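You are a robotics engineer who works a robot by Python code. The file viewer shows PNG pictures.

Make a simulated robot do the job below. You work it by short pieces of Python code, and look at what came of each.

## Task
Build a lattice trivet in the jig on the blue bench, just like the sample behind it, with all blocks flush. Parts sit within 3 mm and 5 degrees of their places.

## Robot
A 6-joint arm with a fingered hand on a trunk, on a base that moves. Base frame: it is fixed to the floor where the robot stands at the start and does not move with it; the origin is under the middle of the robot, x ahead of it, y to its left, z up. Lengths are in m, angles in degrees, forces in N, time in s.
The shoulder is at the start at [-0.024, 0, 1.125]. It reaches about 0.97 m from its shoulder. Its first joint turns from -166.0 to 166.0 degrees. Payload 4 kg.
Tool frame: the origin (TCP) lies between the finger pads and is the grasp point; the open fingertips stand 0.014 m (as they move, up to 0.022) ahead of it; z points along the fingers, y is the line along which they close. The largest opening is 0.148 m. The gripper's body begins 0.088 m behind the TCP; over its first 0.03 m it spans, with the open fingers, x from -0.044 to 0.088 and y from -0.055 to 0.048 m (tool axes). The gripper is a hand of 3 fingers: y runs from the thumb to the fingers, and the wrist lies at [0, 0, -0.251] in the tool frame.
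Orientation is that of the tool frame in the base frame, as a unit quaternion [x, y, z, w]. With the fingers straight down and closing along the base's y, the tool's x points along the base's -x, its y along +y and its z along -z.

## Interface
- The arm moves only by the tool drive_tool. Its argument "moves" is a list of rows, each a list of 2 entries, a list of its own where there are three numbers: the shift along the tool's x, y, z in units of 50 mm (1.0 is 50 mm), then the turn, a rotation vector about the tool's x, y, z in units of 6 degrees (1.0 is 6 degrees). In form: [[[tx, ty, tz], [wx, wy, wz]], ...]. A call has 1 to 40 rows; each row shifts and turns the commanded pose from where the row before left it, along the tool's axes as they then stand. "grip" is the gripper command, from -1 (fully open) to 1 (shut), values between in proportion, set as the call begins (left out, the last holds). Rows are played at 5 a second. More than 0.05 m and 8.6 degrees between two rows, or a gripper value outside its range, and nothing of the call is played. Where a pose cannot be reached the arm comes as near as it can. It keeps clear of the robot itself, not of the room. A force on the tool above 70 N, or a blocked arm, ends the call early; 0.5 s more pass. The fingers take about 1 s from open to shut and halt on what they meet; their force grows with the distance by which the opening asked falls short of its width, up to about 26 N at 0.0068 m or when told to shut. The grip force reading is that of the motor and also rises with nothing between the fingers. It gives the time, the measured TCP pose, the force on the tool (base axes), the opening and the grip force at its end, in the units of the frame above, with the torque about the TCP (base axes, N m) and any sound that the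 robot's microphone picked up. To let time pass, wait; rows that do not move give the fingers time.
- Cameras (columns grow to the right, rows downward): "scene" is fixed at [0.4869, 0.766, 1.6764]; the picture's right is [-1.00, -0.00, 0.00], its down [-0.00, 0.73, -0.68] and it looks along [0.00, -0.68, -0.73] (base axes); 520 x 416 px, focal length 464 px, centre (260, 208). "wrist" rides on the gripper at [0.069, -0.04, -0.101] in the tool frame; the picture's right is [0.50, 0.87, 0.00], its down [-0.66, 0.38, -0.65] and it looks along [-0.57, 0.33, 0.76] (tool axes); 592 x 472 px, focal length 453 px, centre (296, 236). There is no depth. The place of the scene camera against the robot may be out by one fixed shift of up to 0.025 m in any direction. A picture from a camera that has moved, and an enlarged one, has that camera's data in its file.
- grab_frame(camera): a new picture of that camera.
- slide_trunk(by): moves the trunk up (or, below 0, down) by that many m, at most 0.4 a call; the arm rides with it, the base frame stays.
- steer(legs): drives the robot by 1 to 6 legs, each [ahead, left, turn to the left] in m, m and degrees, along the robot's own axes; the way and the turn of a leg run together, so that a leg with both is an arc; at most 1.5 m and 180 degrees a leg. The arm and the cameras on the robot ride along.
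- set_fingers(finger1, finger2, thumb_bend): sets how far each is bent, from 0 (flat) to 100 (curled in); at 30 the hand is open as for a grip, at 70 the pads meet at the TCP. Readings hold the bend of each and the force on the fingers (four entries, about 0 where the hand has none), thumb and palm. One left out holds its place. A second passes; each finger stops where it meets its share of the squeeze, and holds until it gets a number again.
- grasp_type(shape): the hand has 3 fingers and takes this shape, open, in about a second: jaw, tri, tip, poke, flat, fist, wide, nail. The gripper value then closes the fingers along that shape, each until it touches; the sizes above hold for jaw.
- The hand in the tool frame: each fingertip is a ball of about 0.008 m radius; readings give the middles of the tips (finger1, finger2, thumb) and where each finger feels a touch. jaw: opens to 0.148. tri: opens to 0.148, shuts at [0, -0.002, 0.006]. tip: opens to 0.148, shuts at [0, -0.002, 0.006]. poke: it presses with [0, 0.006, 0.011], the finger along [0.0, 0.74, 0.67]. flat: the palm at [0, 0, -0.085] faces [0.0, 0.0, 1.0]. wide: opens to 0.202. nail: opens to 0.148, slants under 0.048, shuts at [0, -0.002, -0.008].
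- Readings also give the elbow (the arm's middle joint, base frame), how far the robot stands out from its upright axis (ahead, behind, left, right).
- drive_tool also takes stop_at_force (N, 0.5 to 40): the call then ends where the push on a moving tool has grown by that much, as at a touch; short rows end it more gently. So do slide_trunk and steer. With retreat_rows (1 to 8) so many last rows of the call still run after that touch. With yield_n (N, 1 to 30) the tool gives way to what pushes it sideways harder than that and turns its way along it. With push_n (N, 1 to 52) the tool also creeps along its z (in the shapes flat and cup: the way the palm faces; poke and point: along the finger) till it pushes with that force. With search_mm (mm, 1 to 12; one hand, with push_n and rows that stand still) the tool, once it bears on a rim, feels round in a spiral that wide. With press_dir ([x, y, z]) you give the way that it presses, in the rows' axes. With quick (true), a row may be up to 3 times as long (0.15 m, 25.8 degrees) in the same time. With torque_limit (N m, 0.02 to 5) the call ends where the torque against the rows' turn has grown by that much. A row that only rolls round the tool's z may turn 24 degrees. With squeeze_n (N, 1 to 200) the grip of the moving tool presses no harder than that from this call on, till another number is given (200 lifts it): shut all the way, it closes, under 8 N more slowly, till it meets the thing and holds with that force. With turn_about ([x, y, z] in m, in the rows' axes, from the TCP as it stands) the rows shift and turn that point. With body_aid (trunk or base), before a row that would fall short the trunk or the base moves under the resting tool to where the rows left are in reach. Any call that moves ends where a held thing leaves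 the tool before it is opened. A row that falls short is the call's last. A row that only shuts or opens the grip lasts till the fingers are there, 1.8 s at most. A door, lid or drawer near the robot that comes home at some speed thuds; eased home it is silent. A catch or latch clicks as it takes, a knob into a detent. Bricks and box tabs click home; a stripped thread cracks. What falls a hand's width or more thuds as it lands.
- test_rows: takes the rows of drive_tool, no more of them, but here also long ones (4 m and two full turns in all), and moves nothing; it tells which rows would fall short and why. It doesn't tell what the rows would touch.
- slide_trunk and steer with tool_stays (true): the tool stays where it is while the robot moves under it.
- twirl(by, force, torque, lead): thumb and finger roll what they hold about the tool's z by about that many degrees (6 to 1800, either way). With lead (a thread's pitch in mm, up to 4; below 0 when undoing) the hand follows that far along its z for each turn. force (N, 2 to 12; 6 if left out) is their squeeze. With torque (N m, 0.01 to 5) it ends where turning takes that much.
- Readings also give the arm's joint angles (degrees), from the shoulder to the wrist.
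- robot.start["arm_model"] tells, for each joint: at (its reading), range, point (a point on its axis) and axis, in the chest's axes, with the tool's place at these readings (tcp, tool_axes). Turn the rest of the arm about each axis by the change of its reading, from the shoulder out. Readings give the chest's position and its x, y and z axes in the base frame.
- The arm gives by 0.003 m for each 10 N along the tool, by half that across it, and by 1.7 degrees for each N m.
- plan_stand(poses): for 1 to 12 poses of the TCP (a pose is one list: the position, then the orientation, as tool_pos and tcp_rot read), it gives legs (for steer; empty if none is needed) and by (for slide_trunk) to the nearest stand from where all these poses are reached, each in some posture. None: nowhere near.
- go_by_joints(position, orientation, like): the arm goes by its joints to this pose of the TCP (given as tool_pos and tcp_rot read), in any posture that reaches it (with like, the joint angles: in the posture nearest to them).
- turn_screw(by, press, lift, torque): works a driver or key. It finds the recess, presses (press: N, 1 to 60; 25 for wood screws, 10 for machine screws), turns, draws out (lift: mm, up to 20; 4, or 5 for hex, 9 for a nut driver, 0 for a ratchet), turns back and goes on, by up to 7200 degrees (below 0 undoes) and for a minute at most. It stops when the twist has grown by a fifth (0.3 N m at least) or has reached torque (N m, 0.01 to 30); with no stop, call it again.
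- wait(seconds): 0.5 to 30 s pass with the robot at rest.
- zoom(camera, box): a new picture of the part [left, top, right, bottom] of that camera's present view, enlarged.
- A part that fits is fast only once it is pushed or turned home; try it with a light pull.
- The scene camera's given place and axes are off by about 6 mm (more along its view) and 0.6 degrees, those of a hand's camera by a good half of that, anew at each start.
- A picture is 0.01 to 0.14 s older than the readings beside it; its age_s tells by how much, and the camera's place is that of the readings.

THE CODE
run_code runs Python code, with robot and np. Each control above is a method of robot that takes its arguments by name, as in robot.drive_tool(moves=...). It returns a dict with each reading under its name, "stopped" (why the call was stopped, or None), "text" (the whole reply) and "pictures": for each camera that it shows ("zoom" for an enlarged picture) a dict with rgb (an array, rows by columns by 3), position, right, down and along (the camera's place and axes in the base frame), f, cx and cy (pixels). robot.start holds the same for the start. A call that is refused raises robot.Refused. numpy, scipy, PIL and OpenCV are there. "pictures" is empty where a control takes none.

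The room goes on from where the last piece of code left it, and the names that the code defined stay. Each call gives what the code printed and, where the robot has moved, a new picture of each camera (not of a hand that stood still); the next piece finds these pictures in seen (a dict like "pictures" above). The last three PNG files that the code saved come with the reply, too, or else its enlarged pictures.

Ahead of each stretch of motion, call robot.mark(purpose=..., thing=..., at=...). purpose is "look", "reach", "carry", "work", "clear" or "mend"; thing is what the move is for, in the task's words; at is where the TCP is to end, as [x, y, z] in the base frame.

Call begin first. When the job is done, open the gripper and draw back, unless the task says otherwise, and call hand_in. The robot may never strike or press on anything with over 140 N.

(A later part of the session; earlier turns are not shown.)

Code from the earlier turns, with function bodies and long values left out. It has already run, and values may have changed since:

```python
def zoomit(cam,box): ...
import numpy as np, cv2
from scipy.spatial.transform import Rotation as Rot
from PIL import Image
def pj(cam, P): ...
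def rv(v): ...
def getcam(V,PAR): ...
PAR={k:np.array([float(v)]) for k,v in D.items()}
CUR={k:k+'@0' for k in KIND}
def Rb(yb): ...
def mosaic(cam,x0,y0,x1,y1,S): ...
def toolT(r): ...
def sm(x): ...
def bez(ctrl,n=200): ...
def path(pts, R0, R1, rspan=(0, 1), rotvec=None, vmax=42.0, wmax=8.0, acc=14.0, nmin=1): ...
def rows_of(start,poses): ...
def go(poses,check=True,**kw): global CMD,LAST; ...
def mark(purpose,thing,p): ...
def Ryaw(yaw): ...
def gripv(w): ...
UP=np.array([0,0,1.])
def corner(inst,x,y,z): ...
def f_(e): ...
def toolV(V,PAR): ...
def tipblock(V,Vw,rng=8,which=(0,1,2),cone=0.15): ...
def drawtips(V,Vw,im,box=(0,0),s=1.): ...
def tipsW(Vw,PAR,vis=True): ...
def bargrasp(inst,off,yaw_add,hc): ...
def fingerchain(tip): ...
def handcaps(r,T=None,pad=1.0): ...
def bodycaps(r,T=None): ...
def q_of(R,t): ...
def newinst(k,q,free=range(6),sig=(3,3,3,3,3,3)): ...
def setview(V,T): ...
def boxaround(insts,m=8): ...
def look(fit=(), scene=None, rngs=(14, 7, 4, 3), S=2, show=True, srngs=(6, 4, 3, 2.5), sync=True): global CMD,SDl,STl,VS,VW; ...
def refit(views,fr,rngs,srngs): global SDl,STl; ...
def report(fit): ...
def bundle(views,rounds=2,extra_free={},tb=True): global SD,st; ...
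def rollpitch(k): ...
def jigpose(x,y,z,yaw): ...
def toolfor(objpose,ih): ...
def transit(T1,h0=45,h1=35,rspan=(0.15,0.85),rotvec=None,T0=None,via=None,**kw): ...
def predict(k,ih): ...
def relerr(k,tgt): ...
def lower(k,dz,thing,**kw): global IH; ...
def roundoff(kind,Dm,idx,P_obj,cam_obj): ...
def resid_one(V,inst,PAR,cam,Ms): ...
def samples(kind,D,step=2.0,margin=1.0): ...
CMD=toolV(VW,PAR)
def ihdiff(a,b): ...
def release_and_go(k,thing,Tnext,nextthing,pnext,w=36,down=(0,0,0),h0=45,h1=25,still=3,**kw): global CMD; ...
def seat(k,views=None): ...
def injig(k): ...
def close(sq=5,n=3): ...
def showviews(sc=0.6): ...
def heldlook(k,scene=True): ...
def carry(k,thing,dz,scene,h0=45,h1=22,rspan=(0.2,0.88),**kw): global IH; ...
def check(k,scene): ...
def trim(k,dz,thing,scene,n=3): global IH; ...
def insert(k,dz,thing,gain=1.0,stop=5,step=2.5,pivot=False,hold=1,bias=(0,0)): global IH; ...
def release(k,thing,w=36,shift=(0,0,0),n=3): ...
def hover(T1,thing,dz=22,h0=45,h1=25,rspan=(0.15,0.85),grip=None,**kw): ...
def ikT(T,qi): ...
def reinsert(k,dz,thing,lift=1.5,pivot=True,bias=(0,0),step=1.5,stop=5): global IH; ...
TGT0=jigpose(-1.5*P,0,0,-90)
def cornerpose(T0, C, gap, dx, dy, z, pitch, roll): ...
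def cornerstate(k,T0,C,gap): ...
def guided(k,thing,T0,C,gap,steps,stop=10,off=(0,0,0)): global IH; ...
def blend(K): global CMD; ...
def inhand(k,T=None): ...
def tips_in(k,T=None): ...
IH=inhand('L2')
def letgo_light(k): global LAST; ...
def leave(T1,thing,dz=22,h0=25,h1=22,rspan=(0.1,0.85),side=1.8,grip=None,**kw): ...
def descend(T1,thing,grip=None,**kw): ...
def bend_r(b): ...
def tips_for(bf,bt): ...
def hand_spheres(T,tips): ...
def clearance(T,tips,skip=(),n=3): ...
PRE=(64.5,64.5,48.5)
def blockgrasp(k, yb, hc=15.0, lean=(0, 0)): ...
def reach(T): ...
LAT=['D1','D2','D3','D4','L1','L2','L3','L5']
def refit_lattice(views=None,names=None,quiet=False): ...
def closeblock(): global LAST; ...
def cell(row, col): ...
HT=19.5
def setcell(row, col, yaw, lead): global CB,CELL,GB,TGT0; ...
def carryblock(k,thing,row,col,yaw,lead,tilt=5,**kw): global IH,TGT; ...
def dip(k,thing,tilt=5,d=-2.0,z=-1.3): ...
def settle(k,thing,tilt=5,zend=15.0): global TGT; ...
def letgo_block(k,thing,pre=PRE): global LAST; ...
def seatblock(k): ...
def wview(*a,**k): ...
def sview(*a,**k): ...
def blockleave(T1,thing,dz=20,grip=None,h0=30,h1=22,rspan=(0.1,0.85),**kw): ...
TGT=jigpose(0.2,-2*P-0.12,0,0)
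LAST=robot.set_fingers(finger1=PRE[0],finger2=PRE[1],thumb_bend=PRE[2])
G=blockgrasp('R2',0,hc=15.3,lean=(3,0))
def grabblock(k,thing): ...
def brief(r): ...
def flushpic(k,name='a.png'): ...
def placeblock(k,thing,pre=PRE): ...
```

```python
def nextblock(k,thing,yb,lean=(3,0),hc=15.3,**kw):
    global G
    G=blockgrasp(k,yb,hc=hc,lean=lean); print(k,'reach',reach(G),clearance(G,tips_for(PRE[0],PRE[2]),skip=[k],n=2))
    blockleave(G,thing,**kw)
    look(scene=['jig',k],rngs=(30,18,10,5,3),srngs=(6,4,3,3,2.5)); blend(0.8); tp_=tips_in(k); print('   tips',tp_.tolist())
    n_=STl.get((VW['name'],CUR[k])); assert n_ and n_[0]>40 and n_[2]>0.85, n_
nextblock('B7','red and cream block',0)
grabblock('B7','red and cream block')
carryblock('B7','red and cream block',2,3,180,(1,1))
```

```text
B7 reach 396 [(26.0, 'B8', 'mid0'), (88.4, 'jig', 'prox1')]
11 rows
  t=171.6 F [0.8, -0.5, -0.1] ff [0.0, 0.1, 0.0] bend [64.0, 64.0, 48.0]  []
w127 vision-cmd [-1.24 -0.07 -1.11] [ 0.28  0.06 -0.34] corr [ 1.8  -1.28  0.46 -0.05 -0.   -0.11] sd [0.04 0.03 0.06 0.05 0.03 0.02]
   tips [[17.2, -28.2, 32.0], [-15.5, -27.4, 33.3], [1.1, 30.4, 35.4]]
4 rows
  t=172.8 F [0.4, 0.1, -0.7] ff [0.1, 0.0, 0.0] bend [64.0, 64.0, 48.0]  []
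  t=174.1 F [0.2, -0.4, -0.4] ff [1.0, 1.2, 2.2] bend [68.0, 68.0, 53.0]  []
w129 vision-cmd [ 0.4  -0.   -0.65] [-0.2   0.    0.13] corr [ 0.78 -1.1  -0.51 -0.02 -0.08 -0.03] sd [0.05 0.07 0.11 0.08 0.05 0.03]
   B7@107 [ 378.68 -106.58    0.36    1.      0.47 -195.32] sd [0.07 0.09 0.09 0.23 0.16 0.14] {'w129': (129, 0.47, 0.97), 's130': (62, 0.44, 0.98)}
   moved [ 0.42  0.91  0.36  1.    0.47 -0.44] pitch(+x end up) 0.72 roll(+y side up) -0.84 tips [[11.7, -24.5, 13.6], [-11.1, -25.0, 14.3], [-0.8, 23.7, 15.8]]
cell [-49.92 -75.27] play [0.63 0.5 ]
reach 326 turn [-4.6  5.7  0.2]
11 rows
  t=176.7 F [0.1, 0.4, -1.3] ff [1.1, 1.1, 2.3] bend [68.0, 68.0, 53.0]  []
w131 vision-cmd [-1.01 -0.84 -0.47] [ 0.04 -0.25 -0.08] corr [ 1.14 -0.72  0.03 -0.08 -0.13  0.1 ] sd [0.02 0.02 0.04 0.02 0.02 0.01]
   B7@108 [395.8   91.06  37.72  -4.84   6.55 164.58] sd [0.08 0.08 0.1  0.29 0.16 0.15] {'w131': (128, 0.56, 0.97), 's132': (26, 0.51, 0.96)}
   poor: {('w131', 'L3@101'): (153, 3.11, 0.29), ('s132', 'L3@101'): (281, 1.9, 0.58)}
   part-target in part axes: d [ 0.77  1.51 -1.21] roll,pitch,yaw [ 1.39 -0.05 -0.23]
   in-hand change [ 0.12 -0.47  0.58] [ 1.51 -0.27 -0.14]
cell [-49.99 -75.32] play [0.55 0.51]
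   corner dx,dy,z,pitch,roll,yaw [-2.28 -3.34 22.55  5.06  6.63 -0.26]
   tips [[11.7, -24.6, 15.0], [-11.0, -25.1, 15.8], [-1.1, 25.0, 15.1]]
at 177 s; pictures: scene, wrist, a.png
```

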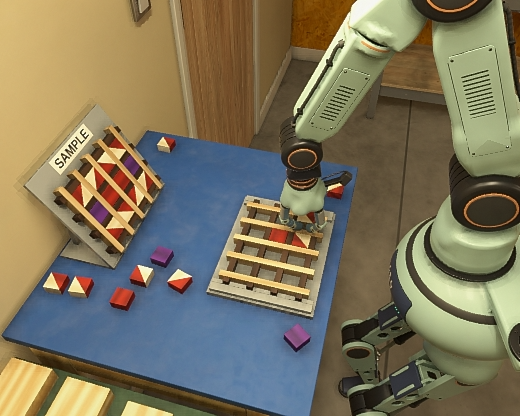

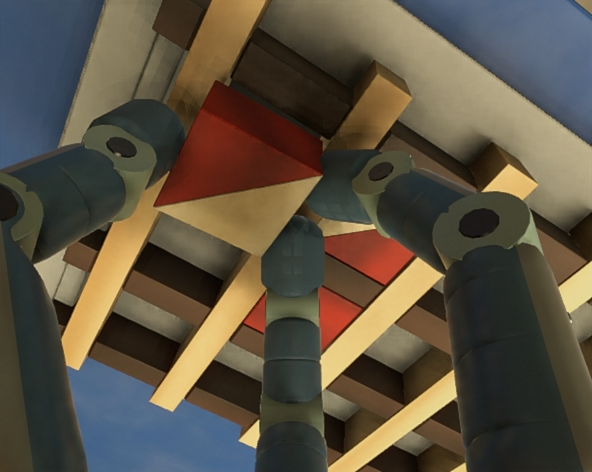

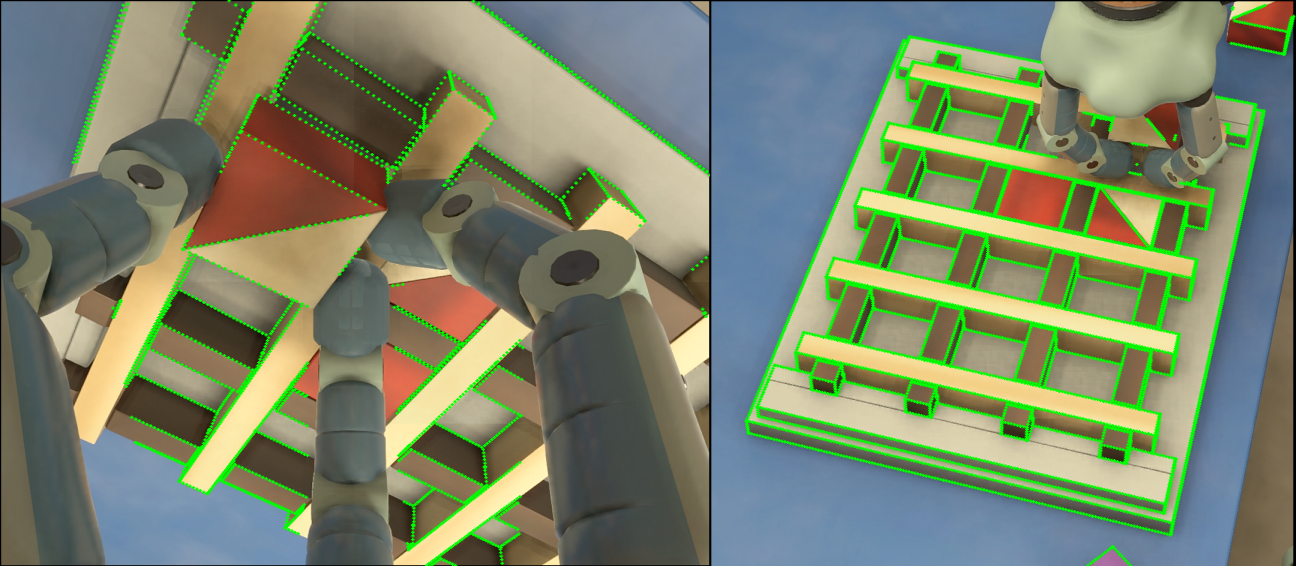

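```python
_s=open('vis.py').read()
def carryblock(k,thing,row,col,yaw,lead,tilt=5,**kw):
    global TGT,IH
    setcell(row,col,yaw,lead); TGT=cornerpose(TGT0,CB,GB,-1.8,-1.8,HT+4.8,tilt,tilt)
    IH=inhand(k); TH=toolfor(TGT,IH); print('reach',reach(TH),'turn',np.degrees(Rot.from_matrix(TH[1]@CMD[1].T).as_rotvec()).round(1))
    mark('carry',thing,toolfor((TGT0[0],TGT0[1]+UP*14.5),IH)[0])
    go(transit(TH,h0=kw.pop('h0',45),h1=kw.pop('h1',18),rspan=kw.pop('rspan',(0.12,0.9)),vmax=40,acc=10,**kw))
    check(k,[k,'jig']); refit_lattice(quiet=True); refit([VW,VS],{VW['name']:range(6),CUR[k]:range(6)},(4,3),(3,2.5)); setcell(*CELL); blend(0.75)
    s=cornerstate(k,TGT0,CB,GB); print('   tips',tips_in(k).tolist()); return s
def grabblock(k,thing):
    descend(G,thing,squeeze_n=8); closeblock(); heldlook(k); blend(0.6); ff=LAST['finger forces']; tp_=tips_in(k)
    assert ff[4]>1.5 and min(ff[0],ff[1])>0.4 and tp_[:,2].max()<18.6 and tp_[:,2].min()>11, 'grip looks odd'
placeblock('B7','red and cream block')
```

```text
corner dx,dy,z,pitch,roll,yaw [-2.28 -3.34 22.55  5.06  6.63 -0.26]
3 rows
  t=177.7 F [0.3, -0.4, 0.3] ff [1.1, 1.1, 2.2] bend [68.0, 68.0, 53.0]  []
w133 vision-cmd [ 0.72 -0.12  0.92] [-0.21 -0.01  0.18] corr [ 0.14 -0.35 -0.   -0.    0.04 -0.  ] sd [0.02 0.02 0.03 0.02 0.02 0.01]
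   B7@118 [397.2   91.87  33.93  -3.75   6.08 164.87] sd [0.08 0.09 0.1  0.31 0.17 0.17] {'w133': (123, 0.47, 0.97), 's134': (28, 0.34, 0.93)}
   part-target in part axes: d [-0.69  0.02 -4.78] roll,pitch,yaw [0.22 0.12 0.11]
   in-hand change [-0.01 -0.02 -0.01] [ 0.01  0.04 -0.05]
   corner dx,dy,z,pitch,roll,yaw [-1.22 -1.98 19.17  4.88  5.21  0.13]
   corner dx,dy,z,pitch,roll,yaw [-1.22 -1.98 19.17  4.88  5.21  0.13]
5 rows
  t=179.2 F [-0.5, 0.3, 0.1] ff [1.4, 1.2, 2.3] bend [68.0, 68.0, 53.0]  []
w135 vision-cmd [-0.4   0.45  0.54] [-0.08 -0.02  0.15] corr [ 0.59 -0.23  0.69 -0.1  -0.25 -0.11] sd [0.02 0.02 0.03 0.01 0.01 0.01]
   B7@119 [397.97  93.18  26.65   0.21  -0.18 164.76] sd [0.08 0.09 0.07 0.28 0.17 0.17] {'w135': (102, 0.68, 0.94), 's136': (50, 0.37, 0.96)}
   poor: {('w135', 'L5@116'): (249, 3.23, 0.19), ('w135', 'B4@0'): (30, 1.81, 0.5), ('s136', 'L5@116'): (198, 2.09, 0.41)}
   part-target in part axes: d [ 0.09 -0.1   0.46] roll,pitch,yaw [-0.25  0.12  0.02]
   in-hand change [-0.15 -0.36  0.12] [-0.32  0.08 -0.14]
   corner dx,dy,z,pitch,roll,yaw [-0.65 -0.4  15.18 -0.12 -0.25  0.02]
  t=180.5 F [-0.7, -0.2, 2.0] ff [0.8, 0.8, 0.0] bend [66.0, 66.0, 49.0]  []
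w137 vision-cmd [-0.22 -0.22 -0.61] [0.01 0.26 0.04] corr [ 0.61 -0.64  0.49 -0.07 -0.08 -0.13] sd [0.02 0.02 0.03 0.01 0.01 0.01]
   B7@120 [398.02  92.55  11.81  -0.31   0.25 164.18] sd [0.09 0.08 0.07 0.27 0.2  0.13] {'w137': (127, 0.58, 0.94), 's138': (55, 0.37, 1.0)}
   poor: {('w137', 'L5@116'): (264, 3.92, 0.19), ('s138', 'L5@116'): (183, 2.19, 0.34)}
   part-target in part axes: d [-0.12  0.49  0.22] roll,pitch,yaw [ 0.37 -0.15 -0.56]
at 181 s; pictures: scene, wrist, a.png
```

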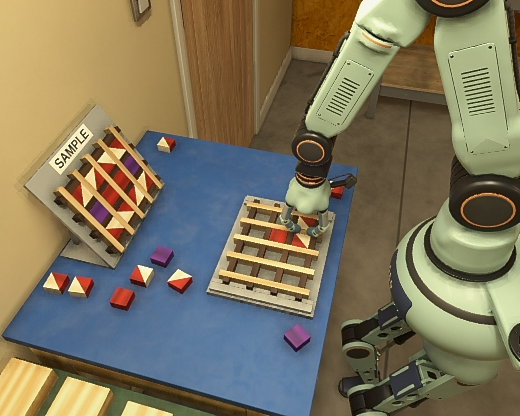

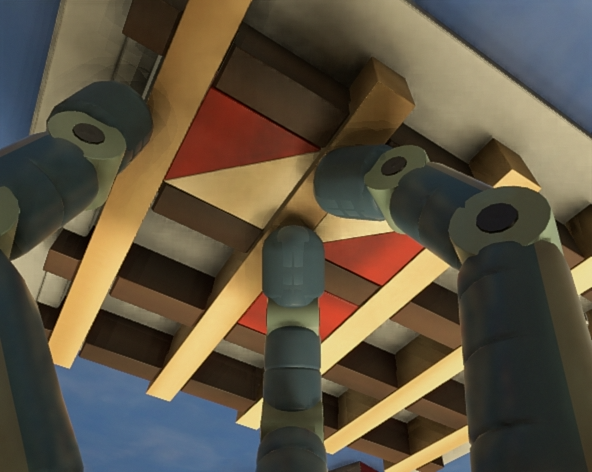

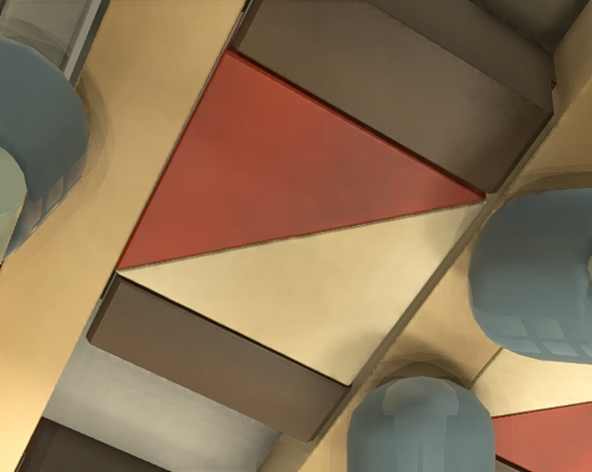

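```python
import inspect
r=robot.grab_frame(camera='scene')
from PIL import Image
Image.fromarray(r['pictures']['scene']['rgb']).resize((1040,832)).save('a.png')
```

```text
at 181 s; pictures: a.png
```

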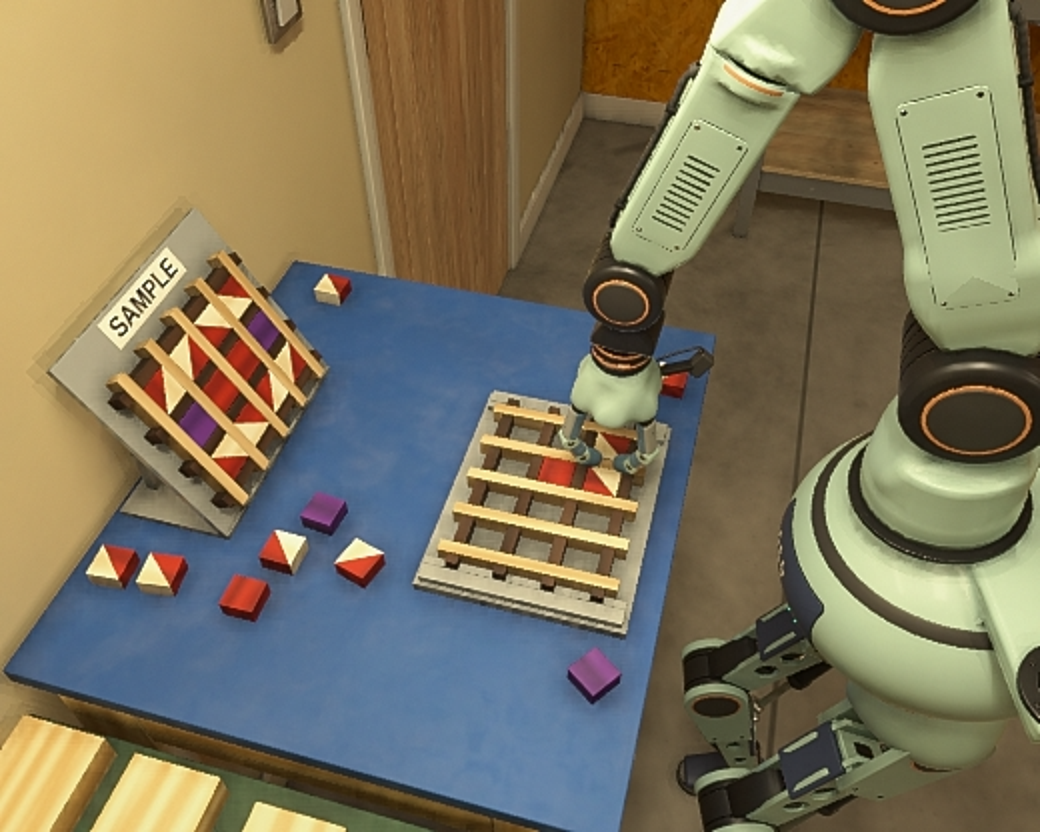

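```python
nextblock('B8','red and cream block',0)
```

```text
B8 reach 300 [(38.3, 'jig', 'mid1'), (53.2, 'D4', 'mid1')]
STOP stopped in row 3: the held thing left the tool; the commanded pose is now the measured one
8 rows
  t=181.4 F [0.3, 0.3, 0.3] ff [0.0, 0.1, 0.0] bend [64.0, 64.0, 48.0] STOPPED []
w139 vision-cmd [ 1.52 -1.32  0.08] [-0.09 -0.03  0.07] corr [ 0.9  -0.57 -1.49  0.04 -0.04  0.1 ] sd [0.02 0.02 0.03 0.01 0.01 0.01]
   poor: {('w139', 'L4@117'): (27, 2.67, 0.3), ('w139', 'L5@116'): (284, 3.49, 0.18), ('w139', 'B4@0'): (49, 1.34, 0.57), ('s140', 'L5@116'): (197, 2.08, 0.42)}
   tips [[173.8, -27.2, 46.2], [174.5, -62.2, 45.7], [116.2, -46.5, 48.5]]
Traceback (most recent call last):
  File "code92", line 1, in <module>
    nextblock('B8','red and cream block',0)
    ~~~~~~~~~^^^^^^^^^^^^^^^^^^^^^^^^^^^^^^
  File "code88", line 7, in nextblock
    n_=STl.get((VW['name'],CUR[k])); assert n_ and n_[0]>40 and n_[2]>0.85, n_
                                            ^^^^^^^^^^^^^^^^^^^^^^^^^^^^^^
AssertionError: None
at 181 s; pictures: scene, wrist, a.png
```

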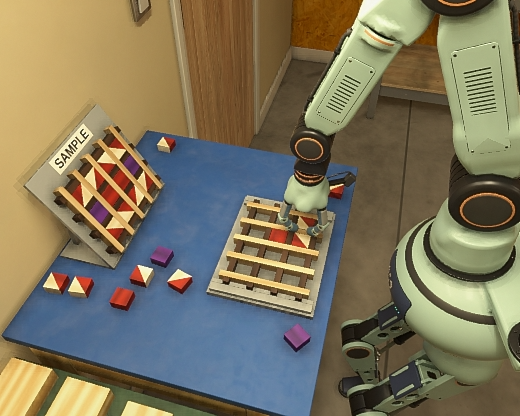

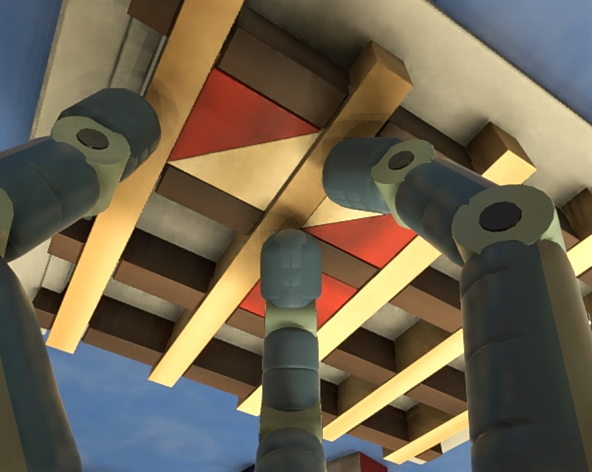

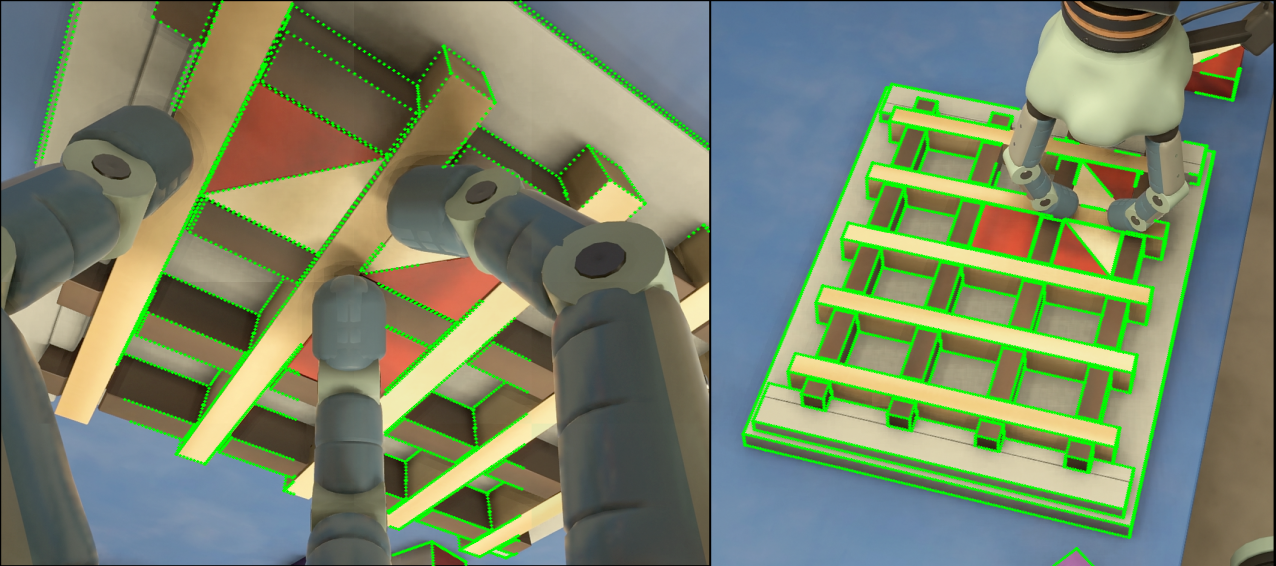

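```python
print(CMD[0], G[0])
nextblock('B8','red and cream block',0,h0=14,h1=26)
```

```text
[404.8177 111.8468 911.9603] [320.2916 -15.6969 879.8341]
B8 reach 300 [(38.3, 'jig', 'mid1'), (53.2, 'D4', 'mid1')]
8 rows
  t=183.5 F [0.4, 1.0, -0.7] ff [0.0, 0.0, 0.0] bend [64.0, 64.0, 48.0]  []
w141 vision-cmd [-1.33  0.3   1.46] [-0.07 -0.25  0.  ] corr [ 1.78 -0.7  -1.8  -0.17  0.14 -0.17] sd [0.05 0.03 0.08 0.05 0.02 0.02]
   poor: {('s142', 'L5@116'): (238, 2.05, 0.44)}
   tips [[27.4, 18.4, 35.2], [27.4, -16.3, 34.8], [-30.2, 1.7, 38.3]]
at 183 s; pictures: scene, wrist, a.png
```

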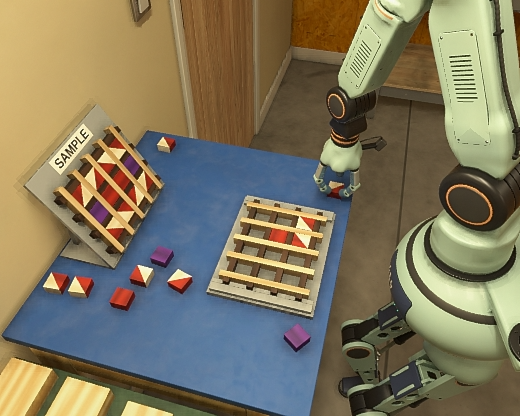

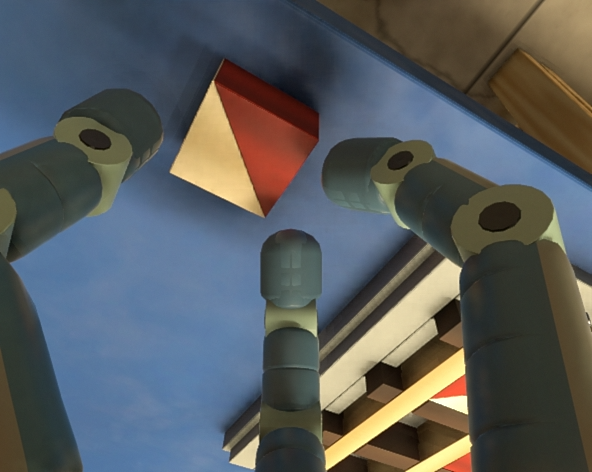

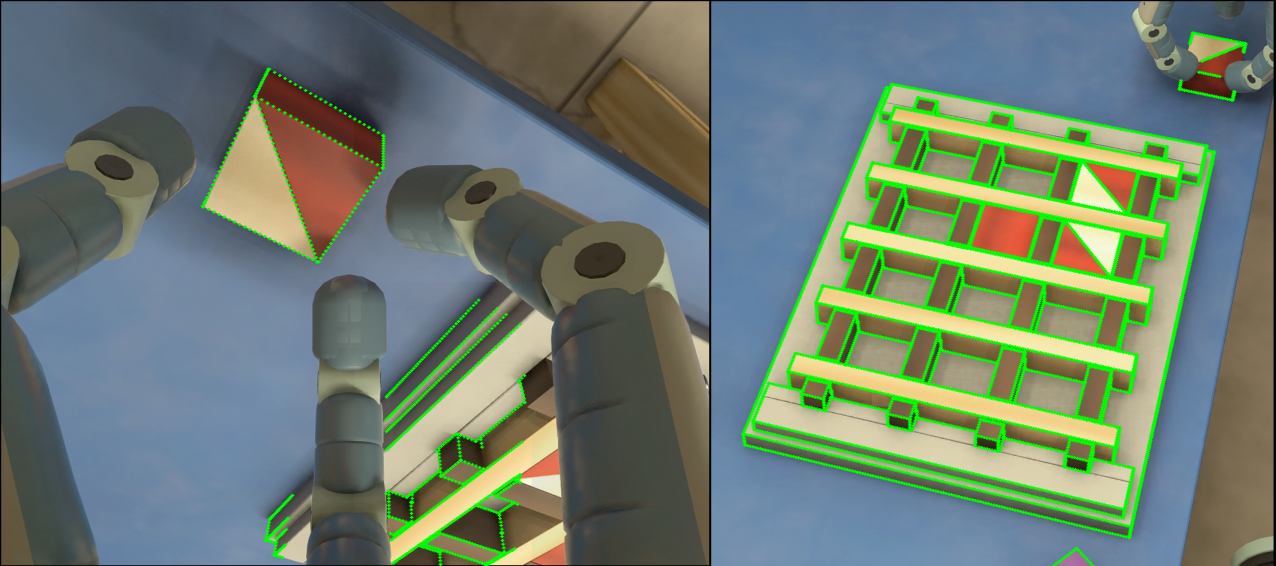

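```python
grabblock('B8','red and cream block'); print(LAST['joint angles'])
```

```text
4 rows
  t=184.5 F [0.5, -0.4, 0.3] ff [0.0, 0.1, 0.0] bend [64.0, 64.0, 48.0]  []
  t=185.8 F [0.6, -0.1, 0.7] ff [2.4, 2.4, 4.9] bend [68.0, 68.0, 55.0]  []
w143 vision-cmd [ 1.64  0.32 -0.4 ] [-0.17 -0.22  0.12] corr [ 0.53 -0.92 -0.38 -0.17  0.06 -0.01] sd [0.11 0.08 0.1  0.08 0.04 0.04]
   B8@121 [315.43 -31.71   0.11  -0.13   0.77  73.29] sd [0.1  0.1  0.11 0.24 0.18 0.14] {'w143': (127, 0.32, 0.96), 's144': (50, 0.27, 1.0)}
   moved [ 0.52  1.99  0.11 -0.13  0.77 -0.09] pitch(+x end up) -0.34 roll(+y side up) 0.70 tips [[23.5, 8.2, 14.4], [24.3, -10.6, 15.5], [-23.7, -0.9, 13.6]]
[46.0, 17.3, 0.0, 143.5, 14.0, 12.5, -132.7]
at 186 s; pictures: scene, wrist, a.png
```

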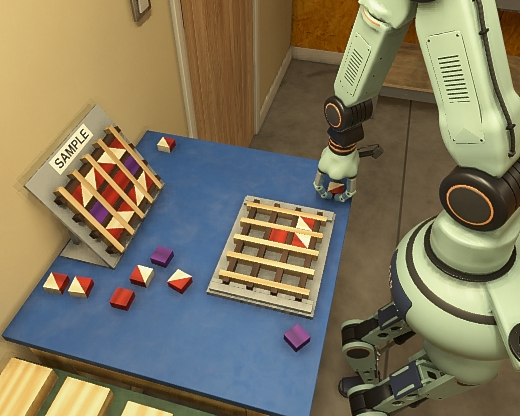

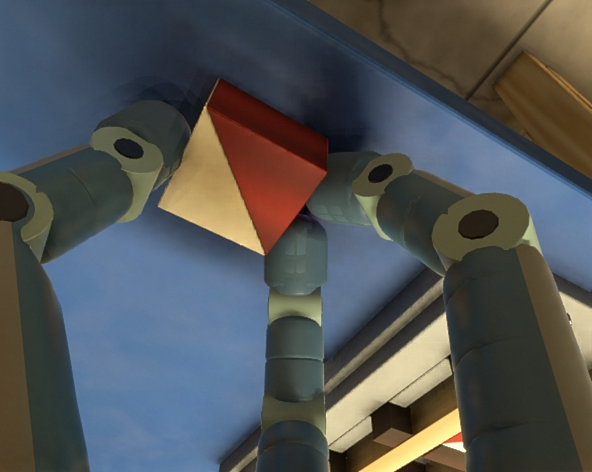

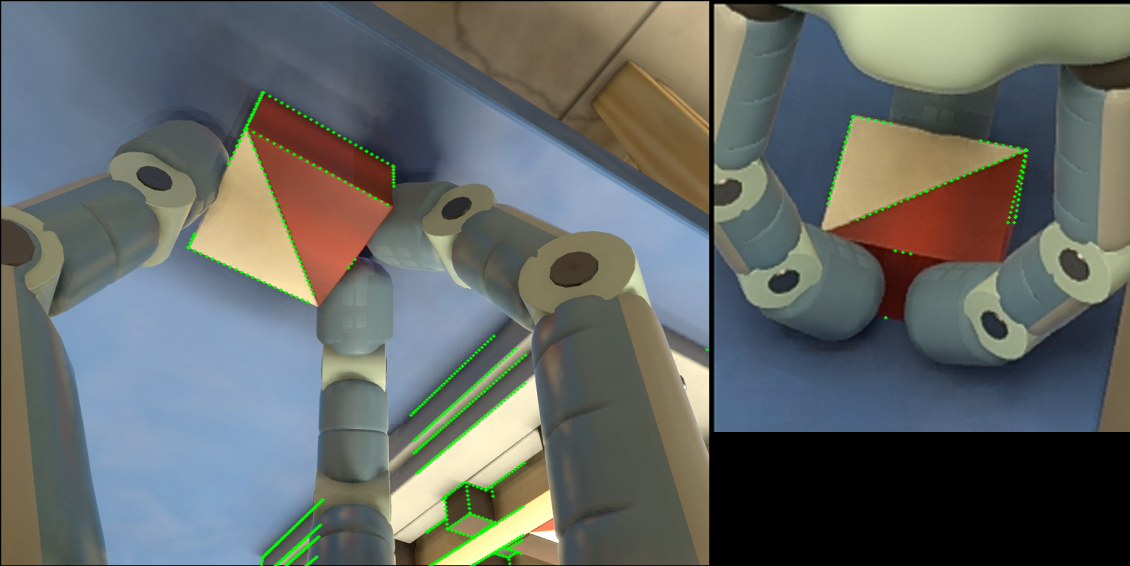

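```python
s=carryblock('B8','red and cream block',2,1,-90,(1,-1),rotvec=[0,0,-178.5]); print(LAST['joint angles'])
```

```text
cell [-49.95  25.11] play [0.6  0.31]
reach 332 turn [  -6.7    9.5 -178.1]
29 rows
  t=191.9 F [0.6, 0.4, 0.0] ff [2.6, 2.3, 4.8] bend [68.0, 68.0, 54.0]  []
w145 vision-cmd [-0.66  0.75  2.33] [ 0.06  0.31 -0.12] corr [ 0.47 -0.23  0.63 -0.29  0.01  0.04] sd [0.02 0.03 0.03 0.03 0.03 0.02]
   B8@122 [ 422.62  192.49   40.73    5.79    4.18 -105.5 ] sd [0.06 0.07 0.06 0.23 0.16 0.12] {'w145': (130, 0.58, 0.94), 's146': (82, 0.51, 0.96)}
   poor: {('s146', 'L5@116'): (151, 2.16, 0.29)}
   part-target in part axes: d [-0.74 -1.56  1.51] roll,pitch,yaw [-0.55 -0.52 -0.3 ]
   in-hand change [-0.45  0.03  0.68] [-0.24 -0.51 -0.15]
cell [-50.    25.14] play [0.71 0.33]
   corner dx,dy,z,pitch,roll,yaw [-2.32 -3.35 25.73  4.48  5.75 -0.12]
   tips [[23.7, 8.6, 14.8], [24.5, -10.3, 15.7], [-23.5, -0.6, 14.5]]
[14.1, 11.8, 0.0, 137.4, 19.6, 31.2, 73.7]
at 192 s; pictures: scene, wrist, a.png
```

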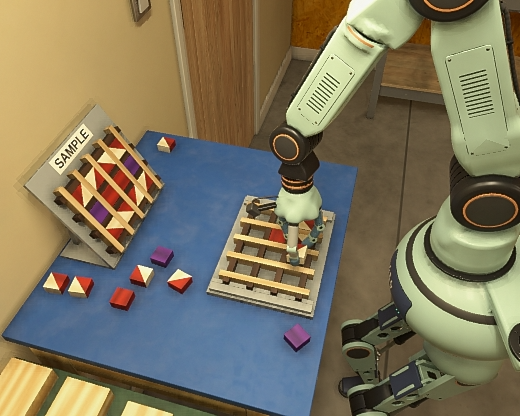

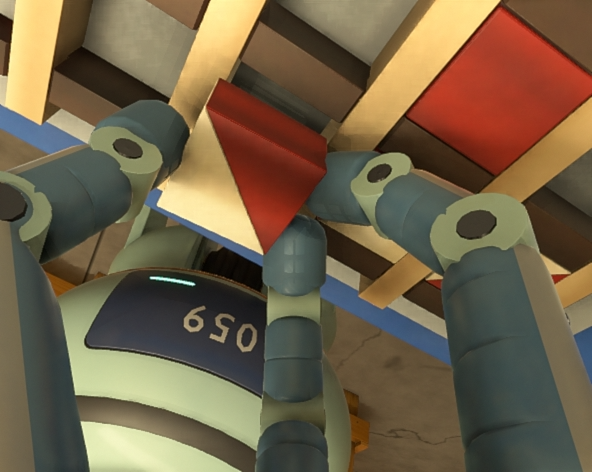

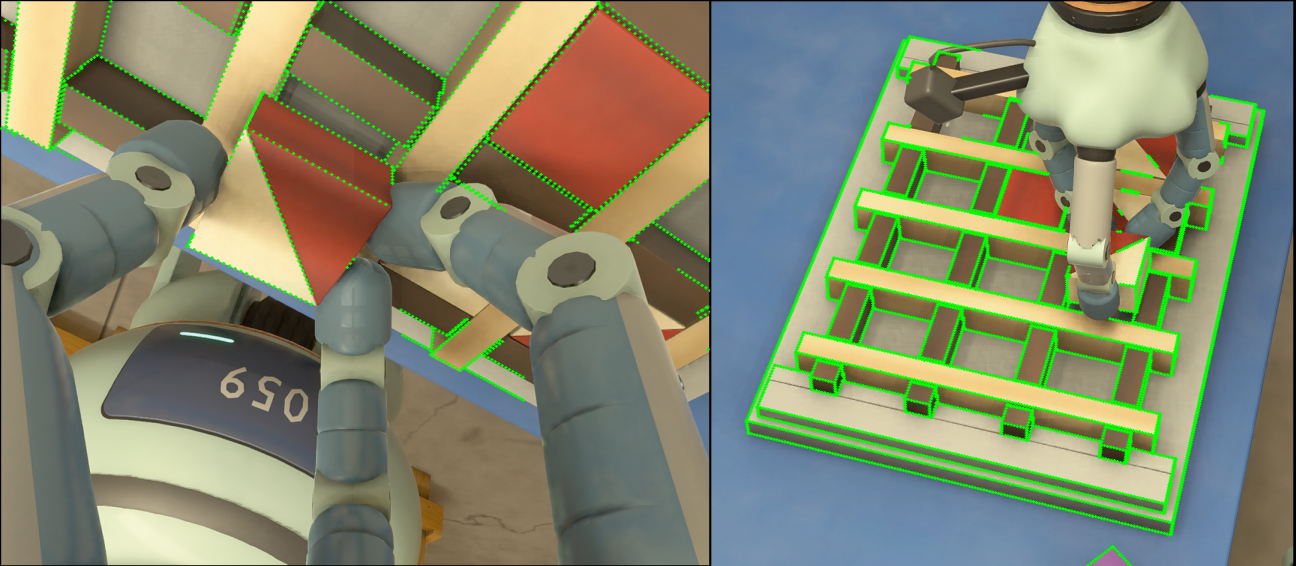

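```python
placeblock('B8','red and cream block')
```

```text
corner dx,dy,z,pitch,roll,yaw [-2.32 -3.35 25.73  4.48  5.75 -0.12]
3 rows
  t=192.8 F [0.2, -0.2, -0.1] ff [2.6, 2.3, 5.0] bend [68.0, 68.0, 54.0]  []
w147 vision-cmd [-1.   -0.21 -0.62] [-0.26  0.05  0.05] corr [-0.   -0.19  0.26 -0.11  0.08  0.05] sd [0.02 0.02 0.03 0.03 0.03 0.02]
   B8@132 [ 422.75  191.52   32.24    6.01    3.54 -105.14] sd [0.06 0.08 0.06 0.22 0.15 0.11] {'w147': (127, 0.57, 0.96), 's148': (78, 0.4, 0.97)}
   part-target in part axes: d [ 0.89 -0.45 -6.8 ] roll,pitch,yaw [-0.   -0.13  0.11]
   in-hand change [ 0.02 -0.05 -0.02] [-0.02  0.13  0.08]
   corner dx,dy,z,pitch,roll,yaw [-1.54 -2.86 17.55  4.87  5.    0.11]
   corner dx,dy,z,pitch,roll,yaw [-1.54 -2.86 17.55  4.87  5.    0.11]
5 rows
  t=194.2 F [0.2, -0.2, 2.9] ff [3.6, 3.8, 5.1] bend [68.0, 68.0, 54.0]  []
w149 vision-cmd [0.29 0.18 0.75] [ 0.11 -0.35  0.33] corr [ 1.06  0.25  0.38 -0.11  0.23  0.14] sd [0.02 0.03 0.04 0.03 0.03 0.02]
   B8@133 [ 425.26  190.52   27.37    0.56   -0.15 -105.05] sd [0.07 0.1  0.08 0.29 0.18 0.12] {'w149': (105, 0.66, 0.93), 's150': (63, 0.53, 0.81)}
   poor: {('w149', 'L1@127'): (40, 3.32, 0.03), ('s150', 'L3@129'): (217, 2.86, 0.18)}
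   part-target in part axes: d [-0.72  0.64  1.18] roll,pitch,yaw [-0.    0.58  0.21]
   in-hand change [ 0.03 -0.4  -0.34] [-0.31  0.37 -0.12]
   corner dx,dy,z,pitch,roll,yaw [-1.12 -0.01 15.6   0.58  0.    0.21]
  t=195.4 F [0.1, -0.9, 2.8] ff [0.8, 0.7, 0.0] bend [65.0, 65.0, 48.0]  []
w151 vision-cmd [0.19 0.19 0.09] [ 0.02 -0.32  0.02] corr [ 1.07  0.44  0.54 -0.17  0.03  0.08] sd [0.02 0.02 0.04 0.03 0.03 0.02]
   B8@134 [ 424.97  190.9    12.16   -0.59    0.29 -105.25] sd [0.1  0.1  0.1  0.3  0.2  0.11] {'w151': (126, 0.36, 0.98), 's152': (44, 0.75, 0.89)}
   poor: {('s152', 'L3@129'): (218, 2.86, 0.15)}
   part-target in part axes: d [-1.02  0.25  0.57] roll,pitch,yaw [-0.12 -0.64  0.01]
at 195 s; pictures: scene, wrist, a.png
```

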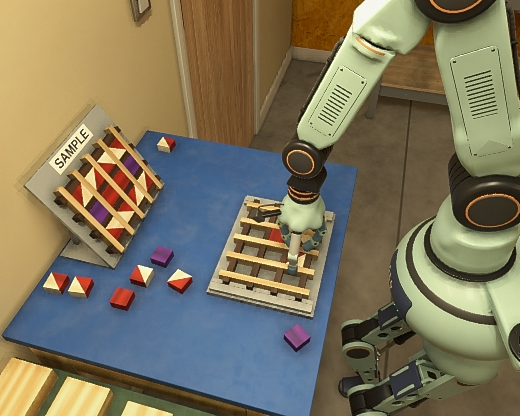

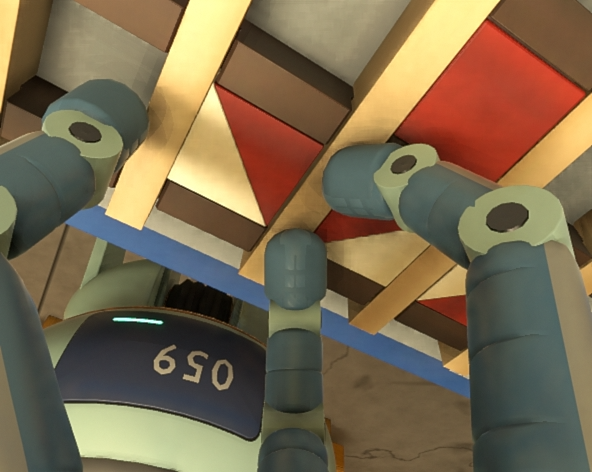

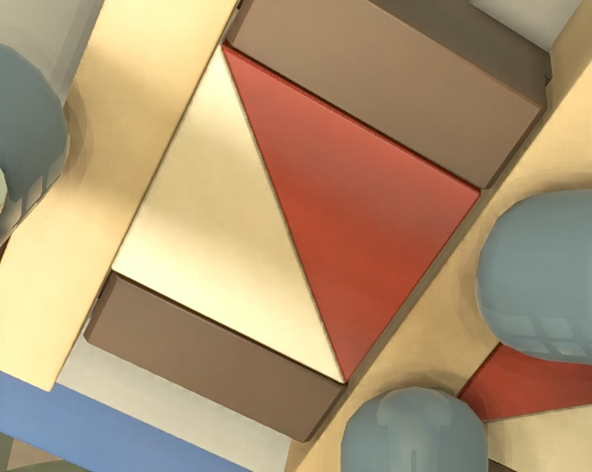

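```python
for yb in (-216,-126,-36):
    for lean in ((3,0),):
        G_=blockgrasp('P2',yb,hc=15.3,lean=lean); print(yb,reach(G_),clearance(G_,tips_for(PRE[0],PRE[2]),skip=['P2'],n=3))
print(LAST['text'])
```

```text
-216 317 [(3.8, 'jig', 'mid0'), (12.5, 'D4', 'mid0'), (22.7, 'L1', 'mid0')]
-126 357 [(5.0, 'jig', 'mid1'), (13.2, 'D4', 'mid1'), (23.4, 'L1', 'mid1')]
-36 379 [(18.2, 'jig', 'tip2'), (42.3, 'D4', 'mid2'), (48.8, 'L1', 'mid2')]
clock: 195.4
tool_pos: [0.4189, 0.1734, 0.9074]
tcp_rot: [0.991, -0.129, 0.002, -0.032]
wrist_force: [0.1, -0.9, 2.8]
mean force: [-0.12, 0.19, 1.07]
moment: [-0.03, -0.03, 0.0]
gripper_width: 0.0503
finger_force: 1.2
shape: fingers
bend: [65.0, 65.0, 48.0]
finger forces: [0.8, 0.7, 0.0, 0.0, 0.0, 0.0]
fingertips: [[0.0159, 0.0095, 0.0034], [-0.0145, 0.0099, 0.0047], [-0.0001, -0.0524, 0.0077]]
touch: [[0.0115, 0.0139, 0.0124], [-0.0106, 0.0132, 0.0141], -]
joint angles: [10.6, 10.9, 0.0, 141.8, 14.9, 20.5, 80.5]
elbow: [0.2678, 0.193, 1.4688]
trunk travel left (down, up): [-0.275, 0.042]
robot x, y, heading: [0.1362, 0.2131, 0.3]
stands out: [0.383, 0.278, 0.346, 0.26]
chest position: [0.0827, 0.2119, 1.1292]
chest axes: [[0.9912, -0.0001, -0.1322], [0.0001, 1.0, 0.0], [0.1322, 0.0, 0.9912]]
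stops so far: 1
at 195 s; pictures: none, as the robot has not moved
```

```python
def blockleave(T1,thing,dz=20,grip=None,h0=30,h1=22,rspan=(0.1,0.85),**kw):
    mark('reach',thing,T1[0]); extra={} if grip is None else dict(grip=grip); z0=CMD[0][2]
    r=go(transit((T1[0]+UP*dz,T1[1]),h0=h0,h1=h1,rspan=rspan,vmax=42,acc=12,**kw),**extra)
    if r['stopped'] and 'left the tool' in r['stopped']:
        r=go(transit((T1[0]+UP*dz,T1[1]),h0=max(h0-(CMD[0][2]-z0),8),h1=h1,rspan=(0.05,rspan[1]),vmax=42,acc=12,**kw),**extra)
    return r
def placeblock(k,thing,pre=PRE):
    s=dip(k,thing); assert s[2]<19.3 and max(s[:2])<0.3 and min(s[:2])>-5, 'corner not in'
    ze=float(np.clip(30.4-tips_in(k)[:2,2].min(),14.6,15.8)); print('   zend',ze)
    s=settle(k,thing,zend=ze); assert s[2]<17.2 and max(abs(s[3]),abs(s[4]))<2.0, 'not settled'
    d,e=letgo_block(k,thing,pre); flushpic(k); assert abs(d[2])<2.5, 'not flush?'
    seatblock(k)
nextblock('P2','purple block',-126,hc=15.6,h1=30)
```

```text
P2 reach 357 [(5.2, 'jig', 'mid1'), (13.4, 'D4', 'mid1')]
STOP stopped in row 3: the held thing left the tool; the commanded pose is now the measured one
12 rows
  t=196.3 F [0.3, 0.0, 0.1] ff [0.0, 0.1, 0.0] bend [64.0, 64.0, 48.0] STOPPED []
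12 rows
  t=199.1 F [-0.5, -0.3, -0.5] ff [0.1, 0.0, 0.0] bend [64.0, 64.0, 48.0]  []
w153 vision-cmd [-1.52  1.72  0.64] [ 0.06  0.3  -0.32] corr [-0.4   0.31 -0.53  0.01  0.08 -0.  ] sd [0.04 0.03 0.07 0.03 0.05 0.02]
   poor: {('w153', 'D4@126'): (51, 1.69, 0.53), ('s154', 'L3@129'): (81, 2.42, 0.23)}
   tips [[25.9, 16.7, 34.0], [26.2, -16.7, 34.2], [-32.9, -0.0, 38.9]]
at 199 s; pictures: scene, wrist, a.png
```

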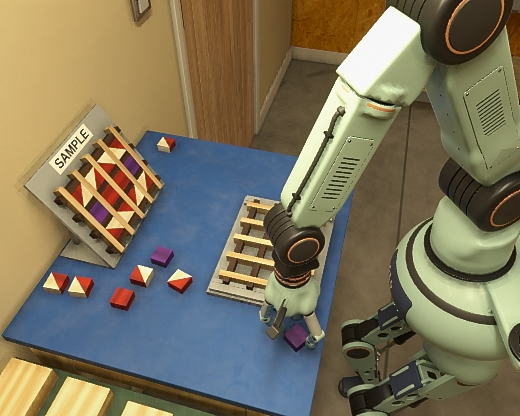

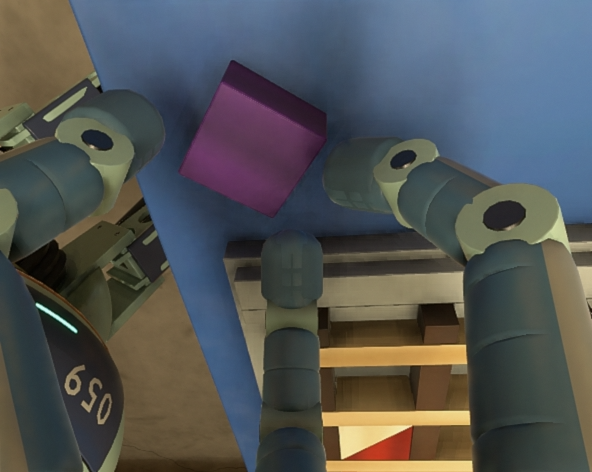

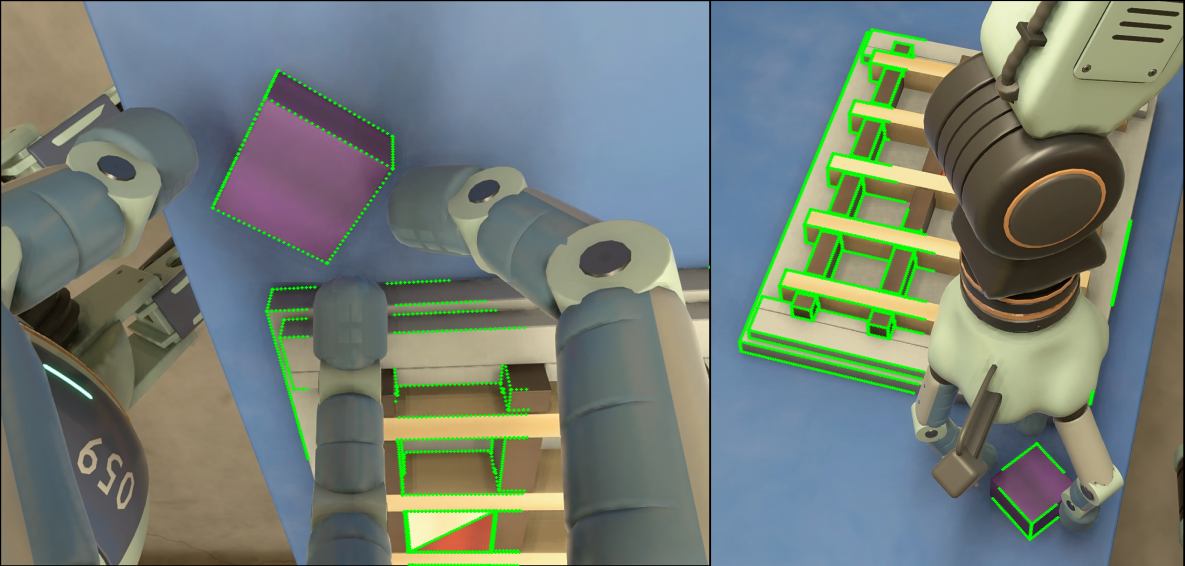

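```python
grabblock('P2','purple block')
```

```text
4 rows
  t=200.2 F [-0.2, 0.6, 0.5] ff [0.0, 0.0, 0.0] bend [64.0, 64.0, 48.0]  []
  t=201.5 F [0.6, 0.2, 3.0] ff [1.9, 2.6, 4.1] bend [67.0, 67.0, 54.0]  []
w155 vision-cmd [-0.4  -0.23  1.04] [ 0.02 -0.23  0.23] corr [ 0.31 -0.08 -0.27 -0.04  0.02  0.07] sd [0.06 0.08 0.1  0.04 0.05 0.03]
   P2@135 [431.49 358.52   0.08   0.05  -0.35 -50.32] sd [0.09 0.14 0.17 0.33 0.31 0.16] {'w155': (102, 0.19, 0.99), 's156': (55, 0.44, 1.0)}
   moved [ 1.46 -1.    0.08  0.05 -0.35  0.97] pitch(+x end up) 0.18 roll(+y side up) 0.30 tips [[24.8, 11.4, 15.9], [24.5, -13.7, 15.7], [-25.0, -0.0, 16.4]]
at 201 s; pictures: scene, wrist, a.png
```

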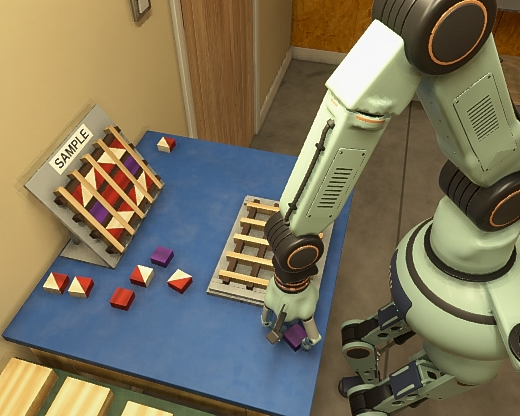

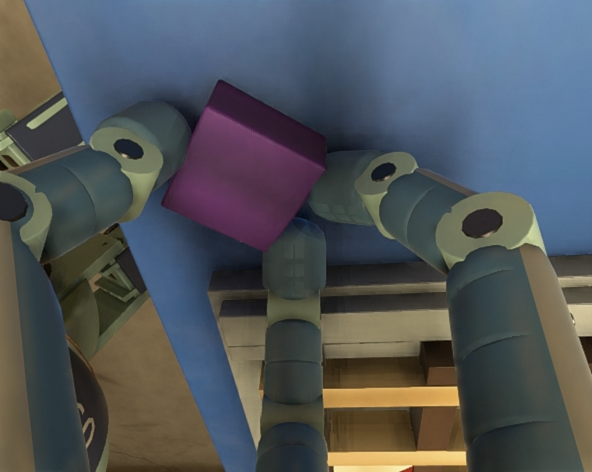

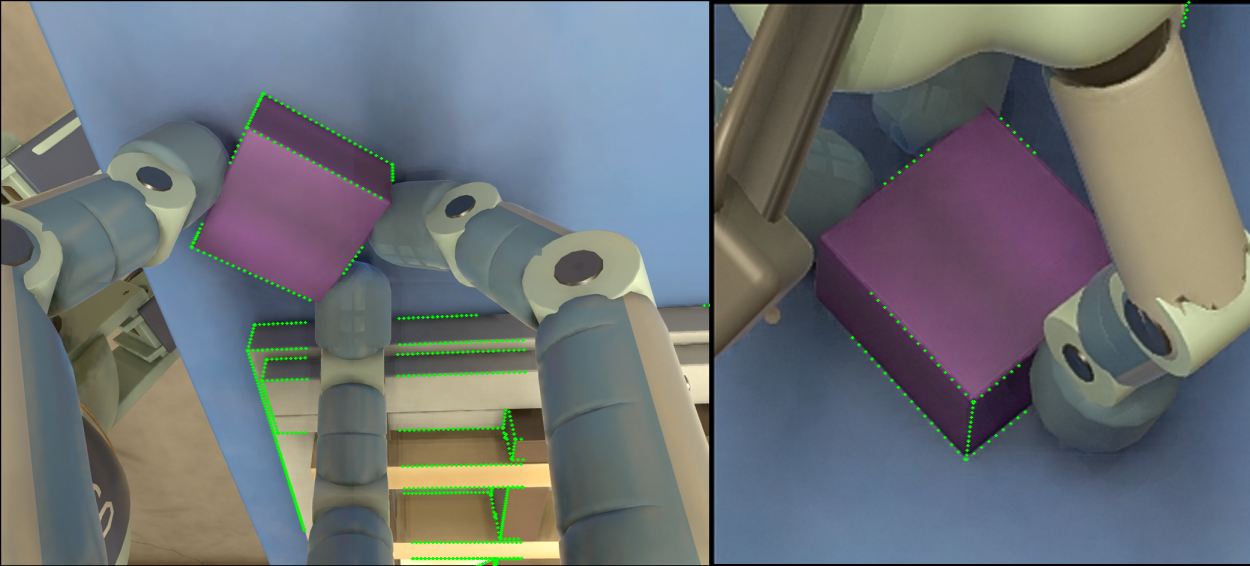

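```python
s=carryblock('P2','purple block',1,0,0,(1,1))
```

```text
cell [ 0.39 74.94] play [0.7  0.57]
reach 431 turn [-1.6  7.3 35.1]
10 rows
  t=203.9 F [-0.1, -0.4, 0.2] ff [1.8, 2.7, 4.5] bend [67.0, 67.0, 54.0]  []
w157 vision-cmd [0.77 0.94 0.56] [-0.03 -0.31 -0.16] corr [ 0.1   0.12  1.55  0.15 -0.09 -0.02] sd [0.03 0.02 0.03 0.01 0.02 0.01]
   P2@136 [485.85 224.82  38.84  -4.42   5.66 -14.82] sd [0.09 0.13 0.15 0.39 0.3  0.19] {'w157': (103, 0.32, 0.99), 's158': (44, 0.33, 0.95)}
   poor: {('w157', 'L2@128'): (136, 2.01, 0.47), ('w157', 'L3@129'): (163, 3.45, 0.16), ('s158', 'L3@129'): (98, 3.48, 0.15)}
   part-target in part axes: d [ 0.65  1.08 -0.04] roll,pitch,yaw [-0.76 -0.7   0.37]
   in-hand change [-0.05  0.13  0.65] [-0.82 -0.4   0.55]
cell [ 0.41 75.12] play [0.63 0.43]
   corner dx,dy,z,pitch,roll,yaw [-1.18 -0.67 23.99  4.35  5.74  0.47]
   tips [[24.9, 9.3, 15.5], [23.6, -13.1, 16.3], [-24.9, 0.1, 17.2]]
at 204 s; pictures: scene, wrist, a.png
```

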